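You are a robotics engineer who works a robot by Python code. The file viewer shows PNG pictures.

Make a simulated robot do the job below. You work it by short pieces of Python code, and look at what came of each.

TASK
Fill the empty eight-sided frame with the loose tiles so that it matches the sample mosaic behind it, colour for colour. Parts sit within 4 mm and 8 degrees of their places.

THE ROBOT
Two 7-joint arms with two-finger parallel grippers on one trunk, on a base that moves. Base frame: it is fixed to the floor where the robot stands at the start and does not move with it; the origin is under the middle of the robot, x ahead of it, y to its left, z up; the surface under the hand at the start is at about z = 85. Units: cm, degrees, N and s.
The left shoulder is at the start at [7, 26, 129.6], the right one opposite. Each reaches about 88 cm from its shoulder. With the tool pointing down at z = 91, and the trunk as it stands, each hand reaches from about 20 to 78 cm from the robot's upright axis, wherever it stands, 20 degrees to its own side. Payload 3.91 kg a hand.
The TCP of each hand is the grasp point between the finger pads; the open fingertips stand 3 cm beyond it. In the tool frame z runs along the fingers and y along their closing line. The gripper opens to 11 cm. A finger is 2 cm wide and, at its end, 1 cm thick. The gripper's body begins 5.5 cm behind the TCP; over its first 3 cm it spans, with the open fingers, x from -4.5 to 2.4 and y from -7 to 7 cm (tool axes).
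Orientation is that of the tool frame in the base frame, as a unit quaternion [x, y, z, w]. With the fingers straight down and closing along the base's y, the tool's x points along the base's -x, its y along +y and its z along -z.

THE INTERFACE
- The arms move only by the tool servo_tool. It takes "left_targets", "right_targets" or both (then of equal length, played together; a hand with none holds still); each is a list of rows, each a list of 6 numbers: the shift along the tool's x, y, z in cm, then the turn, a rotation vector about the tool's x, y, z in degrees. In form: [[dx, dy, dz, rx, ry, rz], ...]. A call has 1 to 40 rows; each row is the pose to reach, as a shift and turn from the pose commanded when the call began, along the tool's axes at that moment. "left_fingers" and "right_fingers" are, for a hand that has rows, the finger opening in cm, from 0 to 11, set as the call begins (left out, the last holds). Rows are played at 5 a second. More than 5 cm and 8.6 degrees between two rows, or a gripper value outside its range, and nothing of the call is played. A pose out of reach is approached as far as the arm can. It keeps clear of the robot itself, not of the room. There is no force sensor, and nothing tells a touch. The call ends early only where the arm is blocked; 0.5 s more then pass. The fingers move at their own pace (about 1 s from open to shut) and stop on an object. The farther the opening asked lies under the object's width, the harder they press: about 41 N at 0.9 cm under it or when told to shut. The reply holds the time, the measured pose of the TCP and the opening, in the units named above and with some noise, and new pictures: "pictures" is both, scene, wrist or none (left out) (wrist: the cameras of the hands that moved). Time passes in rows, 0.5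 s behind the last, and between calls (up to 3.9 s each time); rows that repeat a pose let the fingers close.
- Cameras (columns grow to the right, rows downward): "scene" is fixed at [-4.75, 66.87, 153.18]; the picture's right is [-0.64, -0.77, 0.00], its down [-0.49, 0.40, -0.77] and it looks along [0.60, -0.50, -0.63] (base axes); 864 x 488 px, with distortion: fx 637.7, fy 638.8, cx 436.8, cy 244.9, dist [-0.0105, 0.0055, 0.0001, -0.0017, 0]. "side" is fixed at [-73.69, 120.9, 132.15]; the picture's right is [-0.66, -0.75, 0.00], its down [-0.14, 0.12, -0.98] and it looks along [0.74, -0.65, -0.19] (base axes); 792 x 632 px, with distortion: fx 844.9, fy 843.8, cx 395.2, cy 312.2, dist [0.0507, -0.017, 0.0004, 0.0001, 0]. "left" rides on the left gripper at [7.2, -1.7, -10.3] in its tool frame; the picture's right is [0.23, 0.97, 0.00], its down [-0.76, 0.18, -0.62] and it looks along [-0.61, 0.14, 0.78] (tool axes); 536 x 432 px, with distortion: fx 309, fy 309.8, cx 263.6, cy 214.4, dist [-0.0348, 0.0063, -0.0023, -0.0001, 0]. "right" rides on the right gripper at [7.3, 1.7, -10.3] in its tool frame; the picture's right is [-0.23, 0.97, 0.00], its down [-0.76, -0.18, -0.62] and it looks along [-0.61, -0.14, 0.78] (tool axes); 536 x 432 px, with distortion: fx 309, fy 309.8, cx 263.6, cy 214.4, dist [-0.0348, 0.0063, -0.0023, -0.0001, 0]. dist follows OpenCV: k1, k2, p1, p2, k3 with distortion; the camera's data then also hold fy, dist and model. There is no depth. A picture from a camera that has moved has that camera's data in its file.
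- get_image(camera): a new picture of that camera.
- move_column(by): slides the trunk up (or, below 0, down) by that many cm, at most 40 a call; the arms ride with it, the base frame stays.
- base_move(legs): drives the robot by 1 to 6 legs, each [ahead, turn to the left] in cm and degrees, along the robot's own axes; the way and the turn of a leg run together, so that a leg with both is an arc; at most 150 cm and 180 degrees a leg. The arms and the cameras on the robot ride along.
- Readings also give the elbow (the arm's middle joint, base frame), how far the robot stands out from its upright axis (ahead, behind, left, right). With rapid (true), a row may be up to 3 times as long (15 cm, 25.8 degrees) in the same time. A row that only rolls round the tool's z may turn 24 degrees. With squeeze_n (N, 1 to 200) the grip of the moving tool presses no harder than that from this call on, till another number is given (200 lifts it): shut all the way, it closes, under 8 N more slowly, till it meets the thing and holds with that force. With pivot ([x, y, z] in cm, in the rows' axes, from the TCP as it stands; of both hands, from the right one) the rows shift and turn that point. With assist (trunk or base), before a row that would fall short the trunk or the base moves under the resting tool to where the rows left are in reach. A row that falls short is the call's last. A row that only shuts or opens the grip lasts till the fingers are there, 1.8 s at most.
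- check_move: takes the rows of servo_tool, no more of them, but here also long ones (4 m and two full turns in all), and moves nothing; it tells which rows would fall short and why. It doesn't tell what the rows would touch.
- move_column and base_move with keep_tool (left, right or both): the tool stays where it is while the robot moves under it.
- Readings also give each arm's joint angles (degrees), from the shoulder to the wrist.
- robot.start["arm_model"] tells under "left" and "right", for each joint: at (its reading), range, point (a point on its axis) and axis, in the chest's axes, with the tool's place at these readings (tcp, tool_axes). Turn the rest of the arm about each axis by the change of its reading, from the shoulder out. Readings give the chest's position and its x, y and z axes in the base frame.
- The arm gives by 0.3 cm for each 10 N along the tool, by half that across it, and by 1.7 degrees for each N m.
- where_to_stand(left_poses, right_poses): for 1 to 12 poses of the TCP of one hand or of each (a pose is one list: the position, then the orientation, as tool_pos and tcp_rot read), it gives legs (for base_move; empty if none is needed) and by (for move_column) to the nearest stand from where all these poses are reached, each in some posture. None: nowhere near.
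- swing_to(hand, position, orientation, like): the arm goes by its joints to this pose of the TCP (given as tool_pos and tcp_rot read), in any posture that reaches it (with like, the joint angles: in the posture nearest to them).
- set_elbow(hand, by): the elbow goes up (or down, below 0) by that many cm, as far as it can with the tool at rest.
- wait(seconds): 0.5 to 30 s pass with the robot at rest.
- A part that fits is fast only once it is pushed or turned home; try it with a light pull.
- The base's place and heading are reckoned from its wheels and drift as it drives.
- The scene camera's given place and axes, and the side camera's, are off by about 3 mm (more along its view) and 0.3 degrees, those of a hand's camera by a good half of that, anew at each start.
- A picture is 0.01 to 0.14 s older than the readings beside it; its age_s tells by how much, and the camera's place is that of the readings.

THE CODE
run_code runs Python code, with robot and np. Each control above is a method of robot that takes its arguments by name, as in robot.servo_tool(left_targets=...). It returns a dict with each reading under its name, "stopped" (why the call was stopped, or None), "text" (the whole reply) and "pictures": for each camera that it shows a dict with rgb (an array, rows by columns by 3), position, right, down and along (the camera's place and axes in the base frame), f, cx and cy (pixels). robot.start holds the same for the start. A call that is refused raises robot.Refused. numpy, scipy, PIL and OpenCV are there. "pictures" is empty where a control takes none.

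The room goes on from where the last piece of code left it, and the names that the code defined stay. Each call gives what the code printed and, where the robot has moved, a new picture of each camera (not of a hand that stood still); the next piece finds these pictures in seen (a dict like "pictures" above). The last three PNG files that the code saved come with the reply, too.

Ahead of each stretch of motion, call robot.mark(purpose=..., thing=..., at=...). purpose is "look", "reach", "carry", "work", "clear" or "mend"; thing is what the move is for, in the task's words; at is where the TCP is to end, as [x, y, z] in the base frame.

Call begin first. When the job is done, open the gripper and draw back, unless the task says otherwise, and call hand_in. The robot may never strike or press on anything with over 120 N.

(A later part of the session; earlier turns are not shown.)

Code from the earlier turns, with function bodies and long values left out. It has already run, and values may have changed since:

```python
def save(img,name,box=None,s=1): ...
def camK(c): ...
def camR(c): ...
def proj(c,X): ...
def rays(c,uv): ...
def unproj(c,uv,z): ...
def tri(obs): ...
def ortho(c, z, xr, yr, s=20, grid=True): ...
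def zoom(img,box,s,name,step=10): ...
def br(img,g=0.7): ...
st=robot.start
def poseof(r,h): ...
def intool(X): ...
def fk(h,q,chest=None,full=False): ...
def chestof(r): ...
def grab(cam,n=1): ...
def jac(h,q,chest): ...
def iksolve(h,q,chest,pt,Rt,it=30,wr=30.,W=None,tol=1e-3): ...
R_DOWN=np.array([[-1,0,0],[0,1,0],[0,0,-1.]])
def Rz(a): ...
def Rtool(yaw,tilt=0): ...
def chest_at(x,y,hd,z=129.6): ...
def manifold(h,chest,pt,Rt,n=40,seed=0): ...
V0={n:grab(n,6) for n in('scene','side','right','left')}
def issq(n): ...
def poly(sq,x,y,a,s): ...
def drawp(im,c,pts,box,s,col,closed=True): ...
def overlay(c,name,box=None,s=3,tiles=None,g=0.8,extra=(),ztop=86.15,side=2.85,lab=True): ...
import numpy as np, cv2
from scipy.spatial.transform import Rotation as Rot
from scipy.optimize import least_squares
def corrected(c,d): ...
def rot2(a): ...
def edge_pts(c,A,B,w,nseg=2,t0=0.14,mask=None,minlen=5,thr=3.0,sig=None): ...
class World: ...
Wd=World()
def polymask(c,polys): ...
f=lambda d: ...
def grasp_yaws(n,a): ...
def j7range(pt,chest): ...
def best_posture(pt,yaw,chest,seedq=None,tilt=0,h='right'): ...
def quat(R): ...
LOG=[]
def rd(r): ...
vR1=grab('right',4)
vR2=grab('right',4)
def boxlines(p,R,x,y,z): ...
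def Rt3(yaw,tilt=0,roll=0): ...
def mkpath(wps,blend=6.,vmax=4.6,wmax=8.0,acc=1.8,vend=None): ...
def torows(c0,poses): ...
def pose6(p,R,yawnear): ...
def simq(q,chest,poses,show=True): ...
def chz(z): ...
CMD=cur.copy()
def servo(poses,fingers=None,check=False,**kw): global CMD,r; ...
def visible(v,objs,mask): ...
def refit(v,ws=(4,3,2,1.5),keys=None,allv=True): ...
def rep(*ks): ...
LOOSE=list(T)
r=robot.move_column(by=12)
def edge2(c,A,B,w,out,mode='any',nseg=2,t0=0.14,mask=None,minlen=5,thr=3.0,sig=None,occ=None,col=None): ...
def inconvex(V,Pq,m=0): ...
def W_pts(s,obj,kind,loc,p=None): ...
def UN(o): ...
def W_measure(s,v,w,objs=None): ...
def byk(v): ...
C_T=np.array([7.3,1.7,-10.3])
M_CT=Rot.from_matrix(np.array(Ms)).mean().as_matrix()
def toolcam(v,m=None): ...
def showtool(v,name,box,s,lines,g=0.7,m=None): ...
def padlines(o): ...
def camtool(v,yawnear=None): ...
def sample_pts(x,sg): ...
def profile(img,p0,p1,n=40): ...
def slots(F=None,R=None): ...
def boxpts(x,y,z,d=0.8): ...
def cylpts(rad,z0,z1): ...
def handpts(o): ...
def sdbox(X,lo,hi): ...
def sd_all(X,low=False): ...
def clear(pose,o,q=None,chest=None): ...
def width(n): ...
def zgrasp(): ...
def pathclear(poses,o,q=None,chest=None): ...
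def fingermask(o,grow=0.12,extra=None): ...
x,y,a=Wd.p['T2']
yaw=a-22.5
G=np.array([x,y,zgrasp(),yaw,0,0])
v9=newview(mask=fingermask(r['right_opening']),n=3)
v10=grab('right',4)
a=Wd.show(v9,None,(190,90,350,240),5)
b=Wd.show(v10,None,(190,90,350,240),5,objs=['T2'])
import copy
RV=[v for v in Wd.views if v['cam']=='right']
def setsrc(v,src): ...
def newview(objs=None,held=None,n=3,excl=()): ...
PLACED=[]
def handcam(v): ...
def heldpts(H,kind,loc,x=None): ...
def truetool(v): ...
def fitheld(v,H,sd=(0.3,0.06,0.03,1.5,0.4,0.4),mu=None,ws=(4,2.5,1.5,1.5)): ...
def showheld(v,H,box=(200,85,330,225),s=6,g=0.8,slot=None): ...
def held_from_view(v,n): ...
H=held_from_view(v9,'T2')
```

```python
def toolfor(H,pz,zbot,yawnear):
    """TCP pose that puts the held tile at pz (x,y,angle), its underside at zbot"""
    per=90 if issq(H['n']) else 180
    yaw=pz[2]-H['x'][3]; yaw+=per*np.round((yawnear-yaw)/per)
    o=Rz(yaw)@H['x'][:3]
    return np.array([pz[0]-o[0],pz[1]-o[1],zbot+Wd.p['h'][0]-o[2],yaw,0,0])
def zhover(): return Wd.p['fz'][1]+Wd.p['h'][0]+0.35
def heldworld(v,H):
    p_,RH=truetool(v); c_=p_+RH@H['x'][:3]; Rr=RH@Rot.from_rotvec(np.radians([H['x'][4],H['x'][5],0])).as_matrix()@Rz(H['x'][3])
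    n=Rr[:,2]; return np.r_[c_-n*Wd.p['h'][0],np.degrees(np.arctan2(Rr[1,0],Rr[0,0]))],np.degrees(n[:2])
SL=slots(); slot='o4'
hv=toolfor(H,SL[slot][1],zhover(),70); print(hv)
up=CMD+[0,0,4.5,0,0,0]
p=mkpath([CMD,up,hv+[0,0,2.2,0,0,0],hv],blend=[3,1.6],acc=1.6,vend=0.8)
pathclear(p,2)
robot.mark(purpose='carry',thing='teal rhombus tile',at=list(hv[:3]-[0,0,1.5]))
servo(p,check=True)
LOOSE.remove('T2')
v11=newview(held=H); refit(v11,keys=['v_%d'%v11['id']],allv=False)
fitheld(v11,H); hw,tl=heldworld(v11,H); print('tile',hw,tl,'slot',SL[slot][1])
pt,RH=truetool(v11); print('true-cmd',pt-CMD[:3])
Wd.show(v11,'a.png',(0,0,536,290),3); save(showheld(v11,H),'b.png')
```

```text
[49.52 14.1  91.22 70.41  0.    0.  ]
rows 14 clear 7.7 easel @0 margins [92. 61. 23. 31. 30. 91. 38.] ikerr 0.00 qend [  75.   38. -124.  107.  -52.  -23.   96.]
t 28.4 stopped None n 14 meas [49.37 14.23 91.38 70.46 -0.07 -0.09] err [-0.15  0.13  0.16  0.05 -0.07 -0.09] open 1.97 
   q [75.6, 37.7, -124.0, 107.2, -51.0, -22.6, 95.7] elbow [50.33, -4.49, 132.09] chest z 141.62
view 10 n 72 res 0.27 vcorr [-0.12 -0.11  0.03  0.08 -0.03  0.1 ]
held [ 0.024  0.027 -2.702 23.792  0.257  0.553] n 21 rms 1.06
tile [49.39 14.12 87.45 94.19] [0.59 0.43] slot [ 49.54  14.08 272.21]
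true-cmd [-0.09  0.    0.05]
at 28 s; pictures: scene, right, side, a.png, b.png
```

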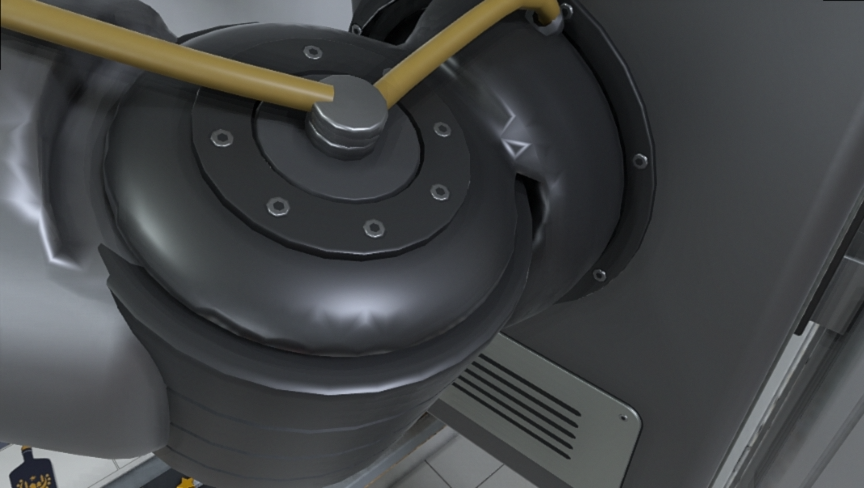

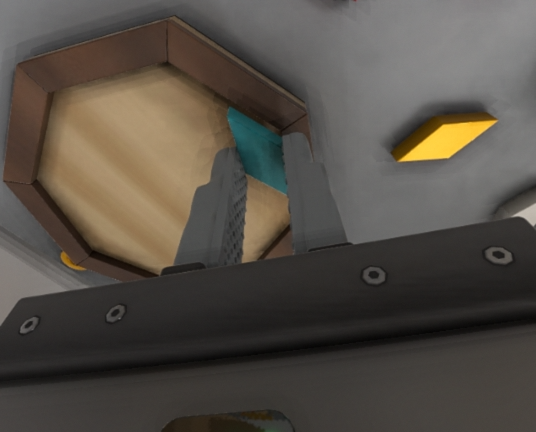

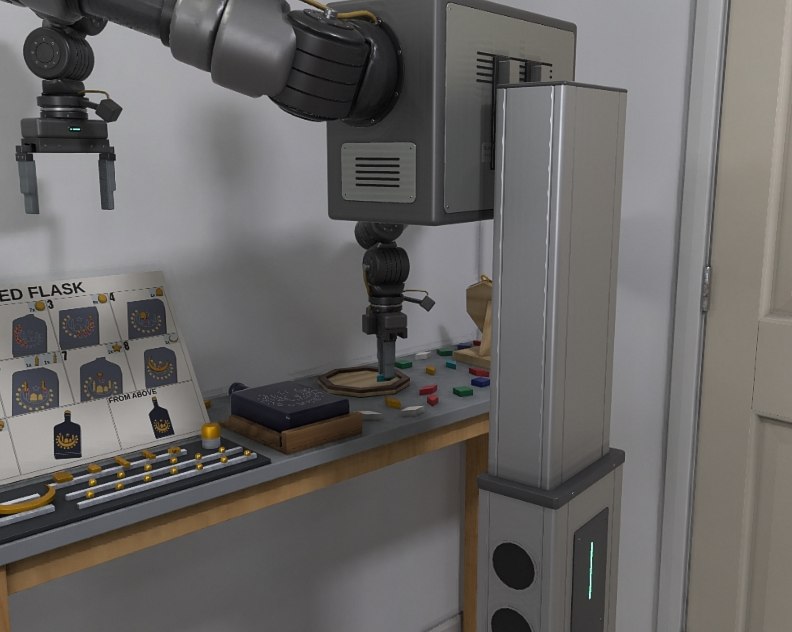

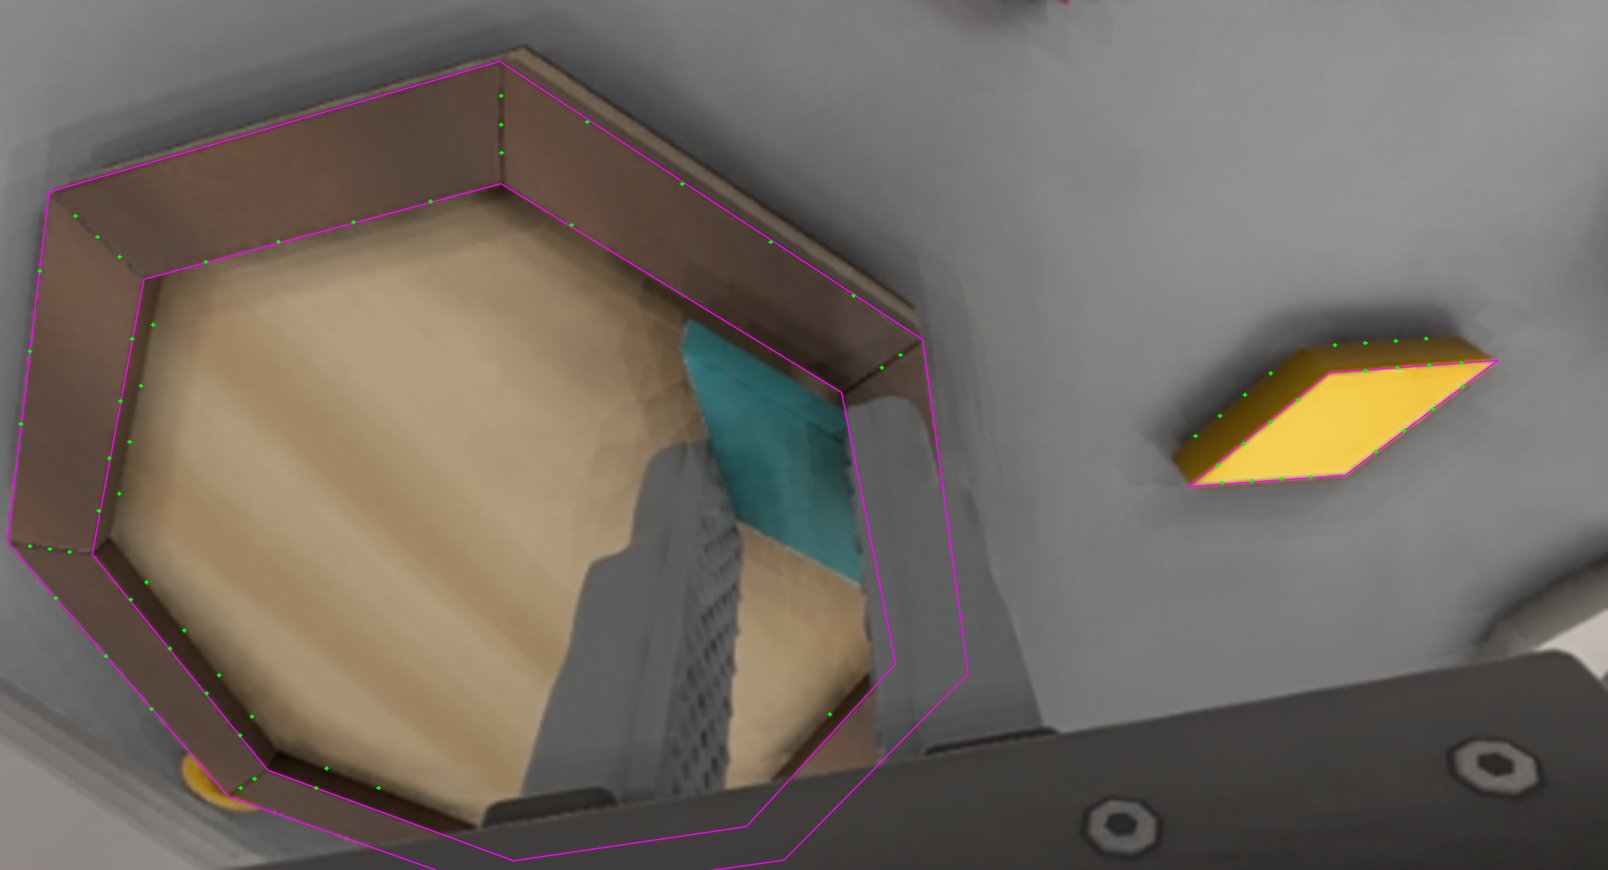

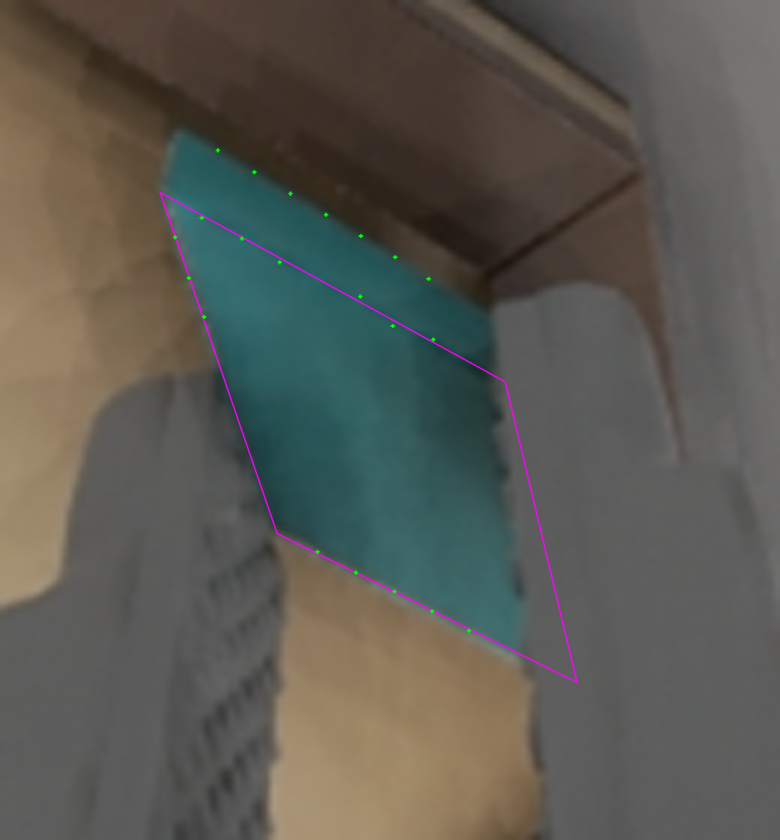

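```python
def fitheld(v,H,sd=(0.3,0.05,0.03,1.0,0.2,0.2),ws=(4,2.5,2,2),inner=False,quiet=False):
    c=handcam(v); c.pop('f32',None); U=UN(H['n']); mu=np.array(H['mu']); x=mu.copy(); C=c['position']
    o=v['rd']['right_opening']; m=np.zeros((432,536),np.uint8); ct=toolcam(v)
    for sg in(1,-1):
        X=np.array([[a,sg*b,cc] for a in(-1,1) for b in(o/2,o/2+1.2) for cc in(-4,3)]); cv2.fillConvexPoly(m,cv2.convexHull(np.round(proj(ct,X)).astype(np.int32)),1)
    m=m>0
    for w in ws:
        Pt=heldpts(H,'t',U,x);Pb=heldpts(H,'b',U,x); M=[]
        for i in range(4):
            j=(i+1)%4; e=Pt[j]-Pt[i]; nrm=np.array([e[1],-e[0],0]); nrm/=np.linalg.norm(nrm)
            ks=['t'] if (nrm@(C-Pt[i])<=0 or abs(nrm[1])>0.95) else (['t','b'] if inner else ['b'])
            for k in ks:
                Pp=Pt if k=='t' else Pb
                for t,uv,nn,mm in edge2(c,Pp[i],Pp[j],w,nrm,'any',8,0.06,m): M.append((k,U[i]+t*(U[j]-U[i]),uv,nn,i))
        def f(x):
            rr=np.array([(proj(c,heldpts(H,k,[loc],x))[0]-uv)@nn/(0.3 if k=='t' else 0.4) for k,loc,uv,nn,i in M])
            return np.r_[np.sign(rr)*np.sqrt(4*np.log1p(rr**2/4)),(x-mu)/np.array(sd)]
        x=least_squares(f,x).x
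    H['x']=x; H['M']=M; H['res']=f(x)[:-6]
    if not quiet: print('held',np.array2string(x,precision=3),'n',len(M),'rms %.2f'%np.sqrt((H['res']**2).mean()))
    return x
fitheld(v10,H); fitheld(v11,H)
Wd.solve(list(Wd.p),it=2); refit(v11,ws=(1.5,)); rep('F','fr','fz','zt','h','s','m_right'); byk(v11)
fitheld(v11,H); SL=slots()
hw,tl=heldworld(v11,H); print('tile',np.array2string(hw,precision=3),tl,'slot',np.array2string(SL[slot][1],precision=3))
pt,RH=truetool(v11); print('true-cmd',pt-CMD[:3])
save(showheld(v11,H),'b.png')
```

```text
held [-0.    -0.02  -2.698 21.966  0.012  0.258] n 14 rms 0.22
held [-0.026 -0.014 -2.711 22.66  -0.005  0.266] n 15 rms 0.52
view 10 n 71 res 0.17 vcorr [-0.08 -0.09  0.02  0.07 -0.01  0.08]
F [56.273 14.36   2.207] [0.043 0.043 0.107]
fr [7.916 9.477] [0.013 0.015]
fz [86.572 85.928] [0.112 0.113]
zt [85.081] [0.112]
h [1.127] [0.007]
s [2.886 2.886] [0.009 0.006]
m_right [-0.018  0.186  0.474 -0.135 -0.017  0.109] [0.038 0.074 0.087 0.056 0.07  0.08 ]
{'t': (16, -0.2, 0.13), 'b': (8, 0.05, 0.05), 'it': (14, 0.11, 0.32), 'ib': (11, 0.06, 0.06), 'mi': (12, -0.03, 0.19), 'ot': (10, -0.07, 0.3)}
held [-0.048 -0.023 -2.711 22.682 -0.004  0.266] n 15 rms 0.53
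tile [49.399 14.073 87.465 93.104] [0.24 0.23] slot [ 49.521  14.1   272.207]
true-cmd [-0.11  0.03  0.08]
at 28 s; pictures: b.png
```

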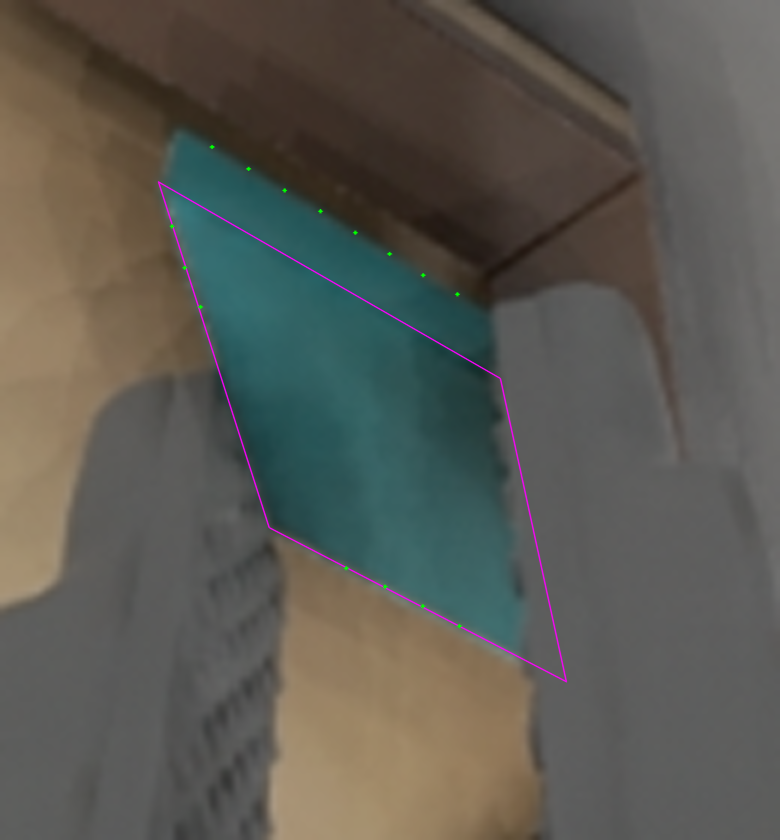

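```python
H['x']=np.array([-0.025,-0.02,-2.705,22.3,0,0.26])
def correction(v,H,pz,zbot):
    hw,tl=heldworld(v,H); per=90 if issq(H['n']) else 180
    da=(pz[2]-hw[3]+per/2)%per-per/2
    d=np.array([pz[0]-hw[0],pz[1]-hw[1],zbot-hw[2],da,0,0])
    print('tile',np.array2string(hw,precision=3),'tilt',tl,'-> d',np.array2string(d[:4],precision=3))
    return d
d=correction(v11,H,SL[slot][1],Wd.p['fz'][1]-0.02)
def downpath(d,fr=(0.22,0.6,0.9,1.0),lat=(0.85,1,1,1)):
    return np.array([CMD+np.r_[d[0]*l,d[1]*l,d[2]*f,d[3]*l,0,0] for f,l in zip(fr,lat)])
servo(downpath(d))
v12=newview(held=H); refit(v12,keys=['v_%d'%v12['id']],allv=False)
H2=dict(H); fitheld(v12,H2); d=correction(v12,H,SL[slot][1],Wd.p['fz'][1])
pt,RH=truetool(v12); print('true-cmd',pt-CMD[:3])
Wd.show(v12,'a.png',(0,0,536,290),3); save(showheld(v12,H2),'b.png')
```

```text
tile [49.404 14.096 87.47  92.722] tilt [0.24 0.23] -> d [ 0.117  0.004 -1.562 -0.515]
t 29.4 stopped None n 4 meas [49.5  14.13 89.79 70.05  0.    0.  ] err [-0.14  0.03  0.13  0.16  0.    0.  ] open 1.97 
   q [73.6, 37.0, -123.8, 104.4, -49.5, -22.6, 94.3] elbow [50.53, -4.47, 130.81] chest z 141.62
view 11 n 58 res 0.23 vcorr [-0.04  0.04  0.04 -0.04  0.05  0.19]
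held [ 0.077  0.029 -2.714 24.503 -0.043  0.289] n 14 rms 1.06
tile [49.556 14.15  85.958 92.221] tilt [0.23 0.12] -> d [-0.035 -0.05  -0.03  -0.013]
true-cmd [-0.08  0.08  0.13]
at 29 s; pictures: scene, right, side, a.png, b.png
```

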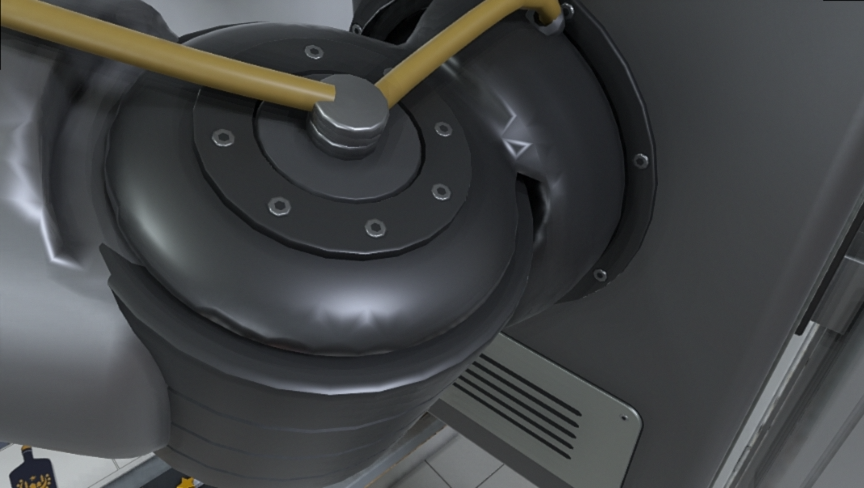

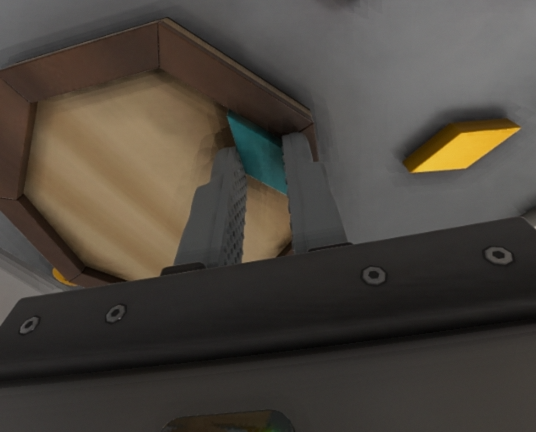

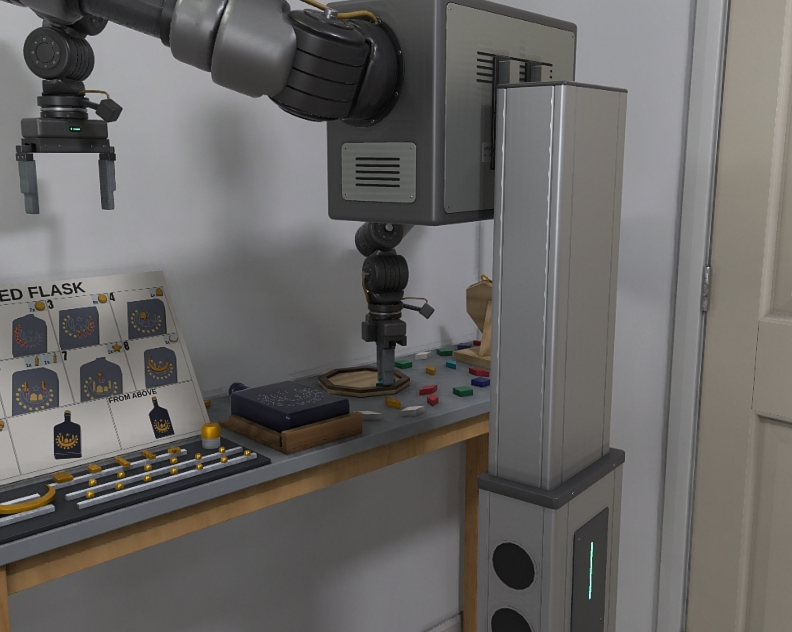

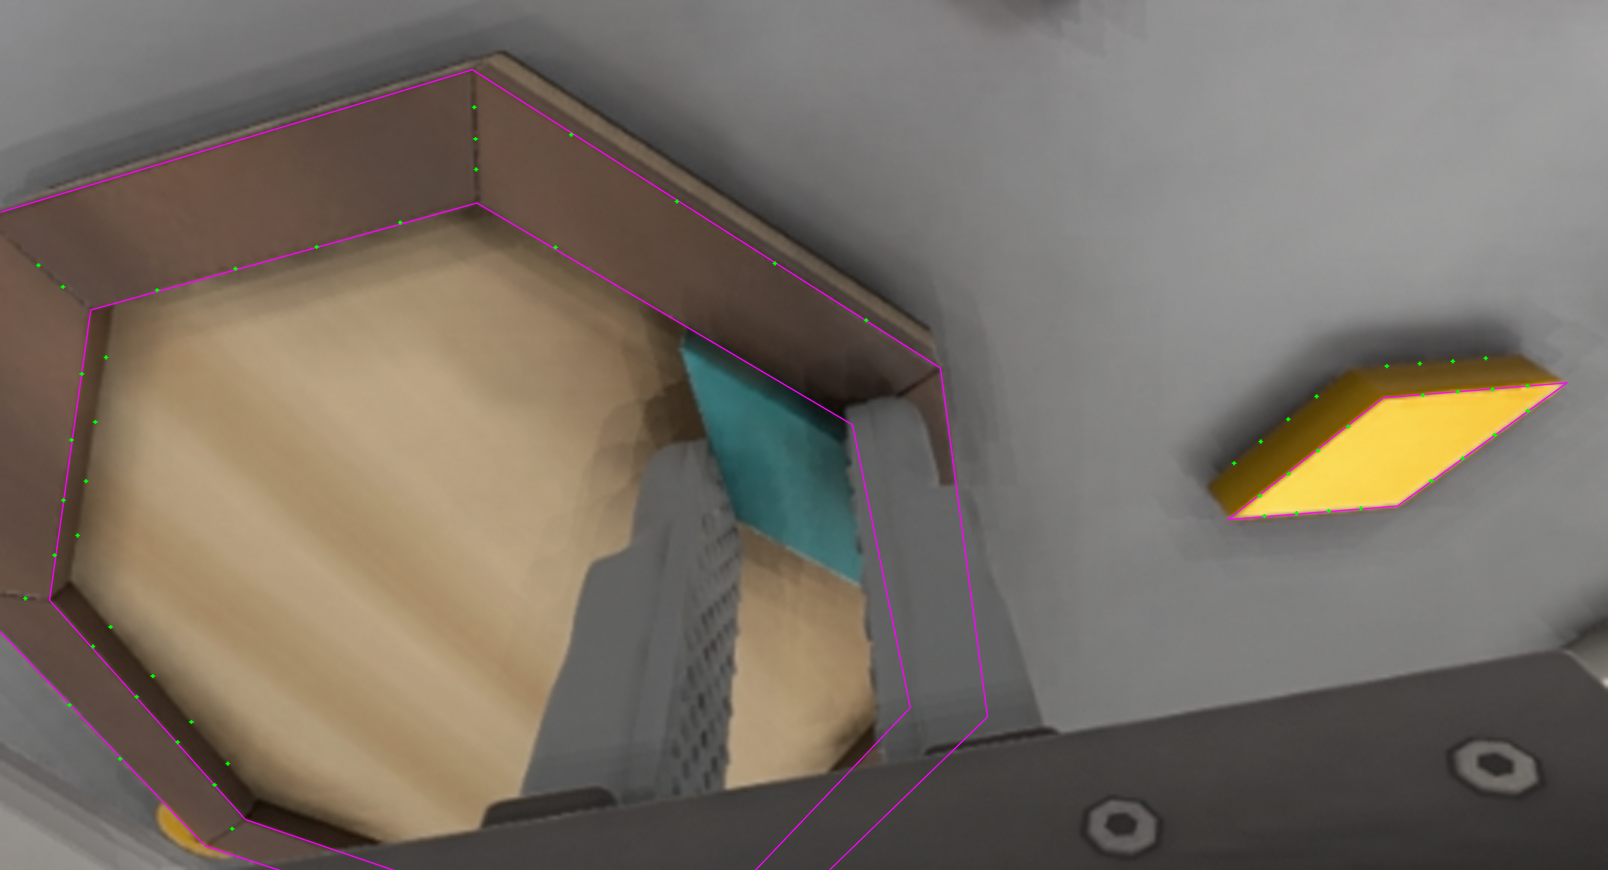

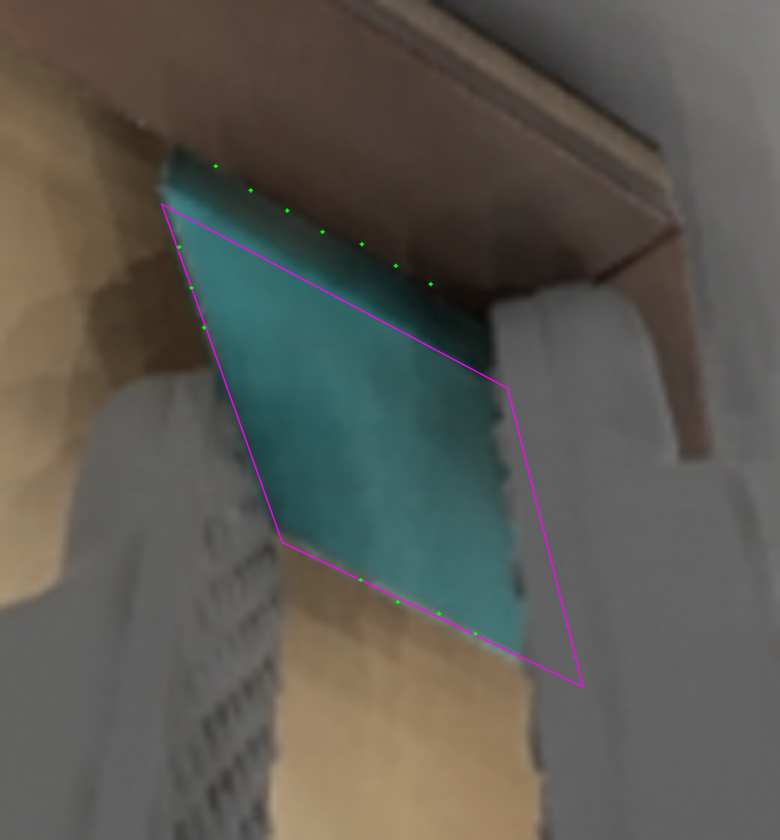

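```python
robot.mark(purpose='clear',thing='teal rhombus tile',at=list(CMD[:3]+[0,0,4.5]))
p=np.r_[[CMD,CMD],mkpath([CMD,CMD+[0,0,4.5,0,0,0]],acc=1.4)]
servo(p,fingers=3.2)
WHERE={}
def setplaced(n,slot,pz=None):
    nf=n+'f'; Wd.set(nf,SL[slot][1] if pz is None else pz,[0.15,0.15,3]); PLACED.append(nf); WHERE[slot]=nf
setplaced('T2','o4')
v13=newview(); refit(v13,ws=(3,2,1.5),keys=['v_%d'%v13['id'],'T2f'],allv=False); refit(v13,ws=(1.5,))
rep('T2f','F','fr','fz','zt','h','s','m_right'); SL=slots(); print('off',Wd.p['T2f']-SL['o4'][1]); byk(v13)
Wd.show(v13,'a.png',(20,0,400,260),4)
```

```text
t 31.4 stopped None n 6 meas [49.71 14.13 94.07 70.05  0.    0.  ] err [ 0.07  0.03 -0.09  0.16  0.    0.  ] open 3.16 
   q [78.5, 39.1, -122.1, 111.1, -55.2, -21.7, 99.1] elbow [50.66, -5.75, 133.77] chest z 141.62
view 12 n 118 res 0.15 vcorr [ 0.06  0.08 -0.1   0.03  0.01  0.09]
view 12 n 118 res 0.14 vcorr [ 0.05  0.06 -0.1   0.02  0.03  0.06]
T2f [ 49.577  14.133 272.031] [0.036 0.039 0.349]
F [56.27  14.351  2.222] [0.039 0.04  0.099]
fr [7.915 9.474] [0.012 0.014]
fz [86.566 85.925] [0.111 0.111]
zt [85.078] [0.111]
h [1.13] [0.006]
s [2.884 2.881] [0.009 0.006]
m_right [-0.025  0.197  0.467 -0.128  0.005  0.13 ] [0.035 0.073 0.086 0.049 0.065 0.076]
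off [ 0.06  0.04 -0.19]
{'t': (43, 0.01, 0.12), 'b': (16, -0.01, 0.18), 'it': (19, -0.06, 0.2), 'ib': (14, -0.03, 0.12), 'ot': (11, 0.01, 0.44), 'mi': (15, 0.01, 0.17)}
at 31 s; pictures: scene, right, side, a.png
```

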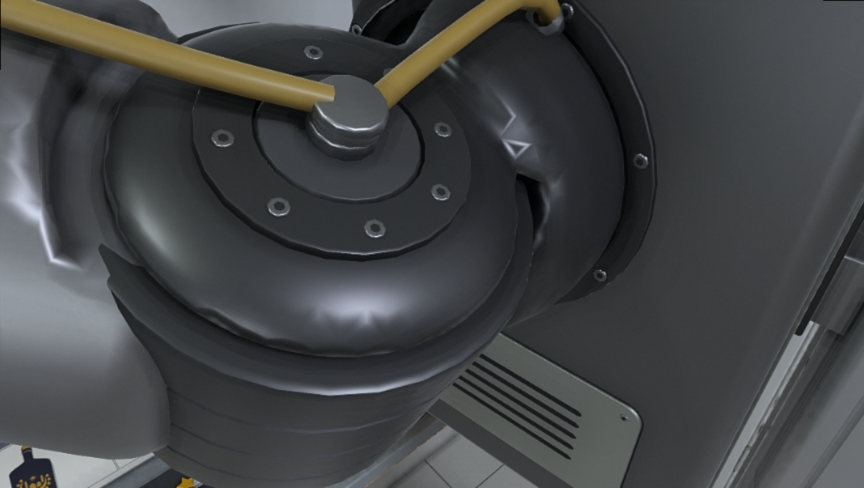

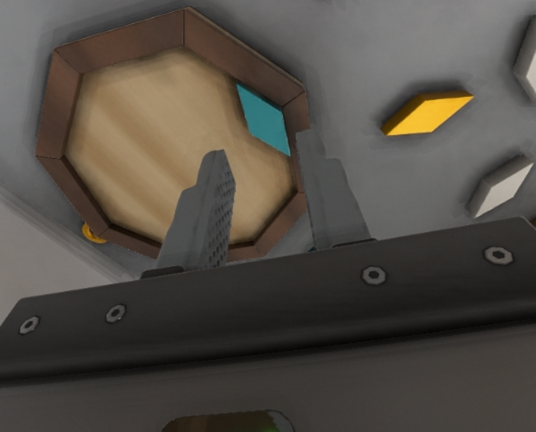

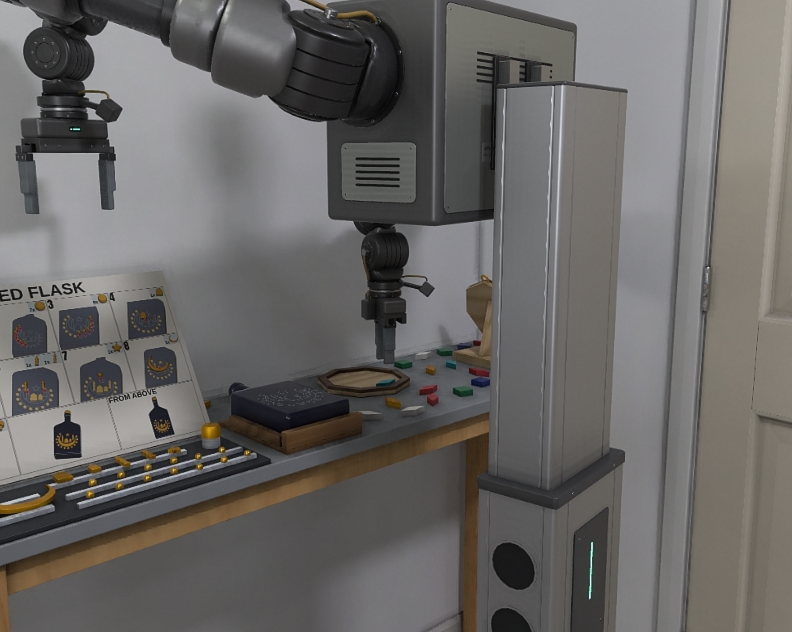

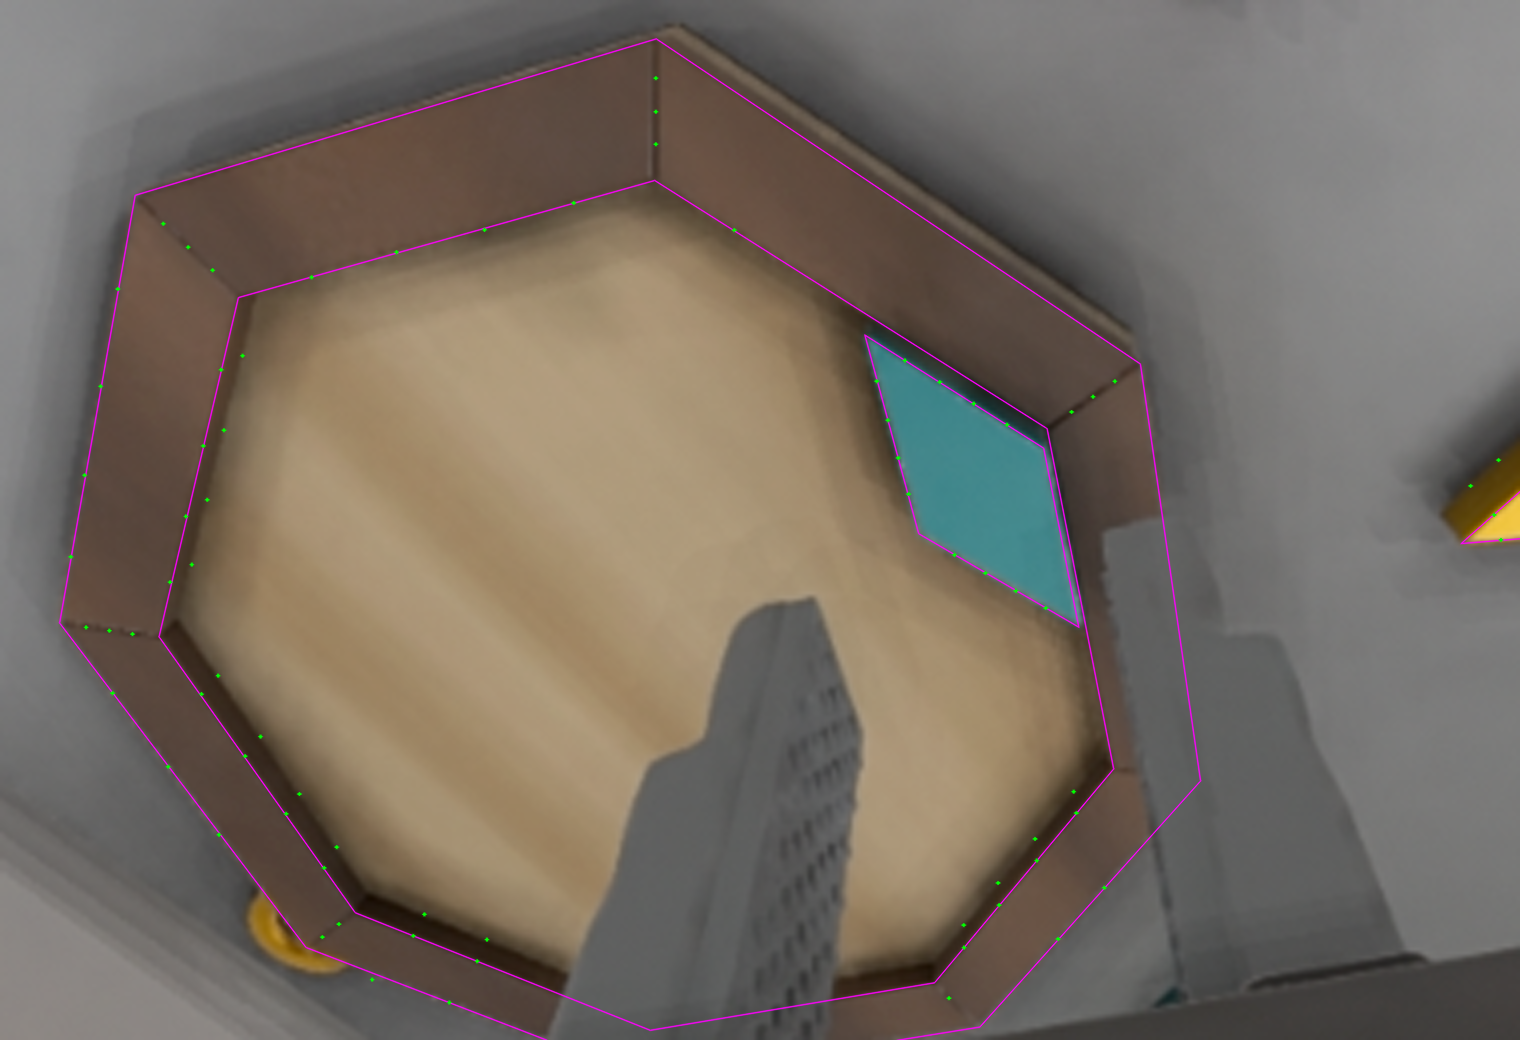

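```python
DEPTH=0.34
BIAS=np.array([-0.1,0.05,0.12,0.1,0,0])
NAMES={'T':'teal rhombus tile','R':'red rhombus tile','Y':'yellow rhombus tile','W':'white rhombus tile','B':'blue square tile','G':'green square tile'}
ZT=93.6
def grasp_pose(n,yawnear,off=0.,tilt=0.):
    x,y,a=Wd.p[n]; c=[g+180*k for g in grasp_yaws(n,a) for k in(-2,-1,0,1,2)]; yaw=min(c,key=lambda g:abs(g-yawnear))
    o=Rz(yaw)@[0,off,0]
    return np.array([x+o[0],y+o[1],zgrasp(),yaw,0,0])
def reach_path(G,via=(),zt=ZT):
    wp=[CMD]
    if CMD[2]<zt-0.8: wp.append(np.r_[CMD[:2],zt,CMD[3:]])
    wp+=[np.r_[w,[0]*(6-len(w))] for w in via]
    wp+=[np.r_[G[:2],max(zt,via[-1][2] if len(via) and len(via[-1])>6 else 0),G[3:]],G]
    bl=[2.6 if CMD[2]<zt-0.8 and i==0 else (2.8 if i==len(wp)-3 else 5) for i in range(len(wp)-2)]
    return mkpath(wp,blend=bl,acc=1.7,vend=0.7)
def lastfit(v,extra=()):
    refit(v,ws=(4,3,2,1.5),keys=['v_%d'%v['id']]+[o for o in v['objs'] if o!='F' and ('f' not in o or o in extra)],allv=False)
def reach(n,yawnear,off=0.,via=(),opening=None,minclear=0.8,go=True,path=None):
    global H,vg
    G=grasp_pose(n,yawnear,off); opening=opening or width(n)+1.15+2*abs(off)
    p=reach_path(G-BIAS,via) if path is None else path(G-BIAS)
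    c_,mg,Q=pathclear(p,opening)
    if not go: return p
    assert c_>minclear and mg>1.5,'path'
    robot.mark(purpose='reach',thing=NAMES[n[0]],at=G[:3].round(1).tolist())
    servo(p,fingers=opening,check=True)
    assert r['stopped'] is None
    return look_grasp(n,off)
def look_grasp(n,off=0.):
    global H,vg
    vg=newview(); lastfit(vg); pt,RH=truetool(vg); print('true-cmd',pt-CMD[:3])
    H=held_from_view(vg,n); dep=3+H['mu'][2]
    ok=abs(H['mu'][0])<0.3 and 0.2<dep<0.5
    print('depth %.2f'%dep,'OK' if ok else 'NOT OK')
    return ok
def close(n):
    global vc
    servo([CMD],fingers=width(n)-0.55)
    vc=grab('right',3); vc['cam']='right'; vc['rd']=LOG[-1]
    fitheld(vc,H); H['x0']=H['x'].copy()
    assert abs(r['right_opening']-(width(n)-0.06))<0.15,'grip'
def carry(slot,yawnear,via=(),pz=None,zh=None,minclear=0.8,zt=ZT,path=None):
    global vh,TARGET,CUR
    n=H['n']; assert SL[slot][0]==n[0] and slot not in WHERE
    TARGET=np.array(SL[slot][1] if pz is None else pz); CUR=slot
    hv=toolfor(H,TARGET,zh or zhover(),yawnear); assert abs(hv[3]-yawnear)<12,hv
    hv=hv-BIAS
    wp=[CMD]+([np.r_[CMD[:2],zt,CMD[3:]]] if CMD[2]<zt-0.8 else [])+[np.r_[w,[0]*(6-len(w))] for w in via]+[np.r_[hv[:2],ZT+0.3,hv[3:]],hv]
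    bl=[2.6]+[5]*(len(wp)-4)+[1.5] if len(wp)>3 else [1.5]
    p=mkpath(wp,blend=bl,acc=1.7,vend=0.6) if path is None else path(hv)
    c_,mg,Q=pathclear(p,width(n)); assert c_>minclear and mg>1.5,'path'
    robot.mark(purpose='carry',thing=NAMES[n[0]],at=(hv[:3]-[0,0,1.4]).round(1).tolist())
    servo(p,check=True); assert r['stopped'] is None
    if n in LOOSE: LOOSE.remove(n)
    look_hover()
def look_hover():
    global vh
    vh=newview(held=H); lastfit(vh,PLACED[-1:])
    fitheld(vh,H); dx=H['x']-H['x0']; H['x1']=H['x'].copy()
    print('in-hand change',np.array2string(dx[:4],precision=3))
    if np.abs(dx[:3]).max()<0.08 and abs(dx[3])<1.5: H['x']=(H['x']+H['x0'])/2
    pt,RH=truetool(vh); print('true-cmd',pt-CMD[:3])
    d=correction(vh,H,TARGET,Wd.p['fz'][1])
    ex=[np.c_[poly(issq(H['n']),*TARGET,Wd.p['s'][1]),np.full(4,Wd.p['fz'][1]+Wd.p['h'][0])]]
    Wd.show(vh,'a.png',(0,0,536,290),3,extra=ex); save(np.concatenate([showheld(vc,dict(H,x=H['x0'],M=[]),s=5),showheld(vh,dict(H,x=H['x1']),s=5)],1),'b.png')
ok=reach('T4',29)
if ok: close('T4'); carry('o6',25)
```

```text
rows 12 clear 3.1 sample @9 margins [92. 63. 16. 24. 29. 87. 70.] ikerr 0.00 qend [  65.   76. -131.  110.  -27.  -24.   94.]
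t 34.1 stopped None n 12 meas [ 37.73 -10.57  88.7   28.85  -0.08   0.14] err [ 0.03  0.16 -0.05  0.06 -0.08  0.14] open 3.16 
   q [59.9, 76.8, -124.1, 109.6, -29.0, -24.1, 93.4] elbow [32.83, -23.6, 134.52] chest z 141.67
view 13 n 44 res 0.36 vcorr [-0.08 -0.01  0.02  0.04 -0.05 -0.04]
true-cmd [ 0.06  0.07 -0.07]
tile in hand before closing [-0.157  0.07  -2.47 ] angle -22.98 tilt [ 0.21 -0.01]
depth 0.53 NOT OK
at 34 s; pictures: scene, right, side
```

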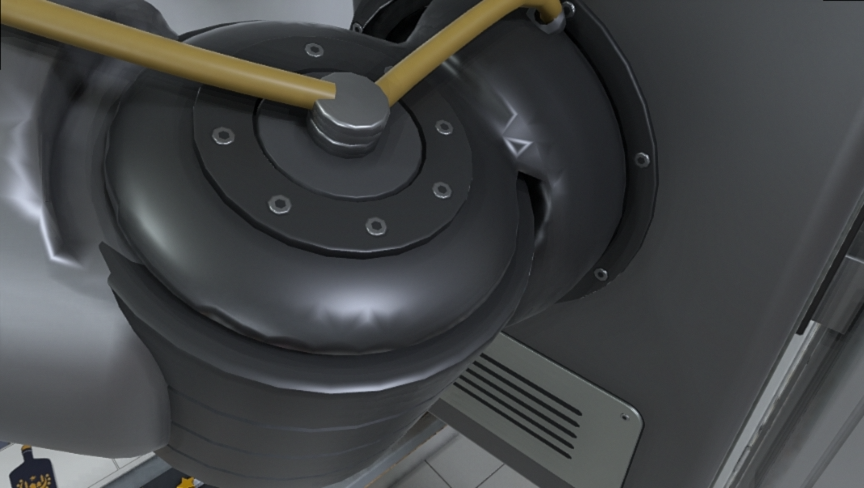

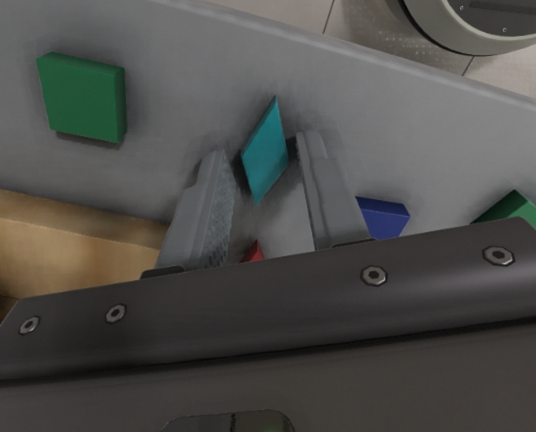

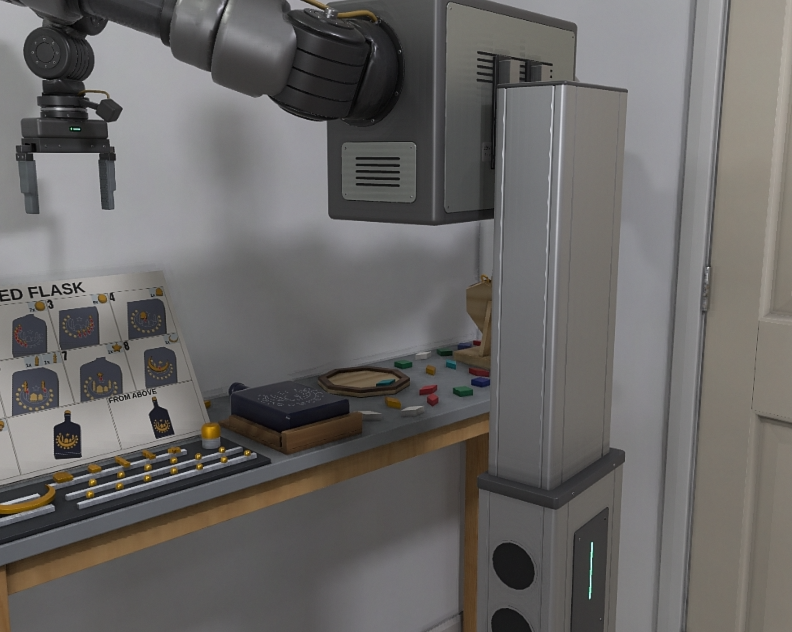

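```python
Wd.show(vg,'c.png',(0,0,536,290),3)
close('T4'); carry('o6',25)
```

```text
t 34.7 stopped None n 1 meas [ 37.62 -10.55  88.7   28.85  -0.08   0.14] err [-0.08  0.18 -0.05  0.06 -0.08  0.14] open 1.98 
   q [59.8, 76.8, -124.1, 109.7, -28.9, -24.3, 93.4] elbow [32.83, -23.6, 134.52] chest z 141.67
held [ -0.199   0.033  -2.433 -22.543  -0.09   -0.011] n 18 rms 0.88
rows 13 clear 3.1 sample @1 margins [95. 66. 23. 27. 27. 90. 48.] ikerr 0.00 qend [  72.   45. -114.   92.  -54.  -14.  122.]
t 37.8 stopped None n 13 meas [56.82  7.66 90.86 24.71 -0.22  0.05] err [-0.01  0.06  0.01  0.05 -0.22  0.05] open 1.98 
   q [71.2, 45.5, -112.8, 92.3, -53.8, -14.6, 121.3] elbow [48.31, -9.34, 131.16] chest z 141.65
view 14 n 60 res 0.21 vcorr [0.03 0.02 0.03 0.08 0.03 0.04]
held [ -0.127  -0.023  -2.459 -22.357  -0.043  -0.049] n 18 rms 0.83
in-hand change [ 0.072 -0.056 -0.026  0.186]
true-cmd [ 0.    0.1  -0.01]
tile [56.689  7.639 87.265  2.244] tilt [-0.2  0. ] -> d [-0.158 -0.039 -1.34  -0.022]
at 38 s; pictures: scene, right, side, c.png, a.png, b.png
```

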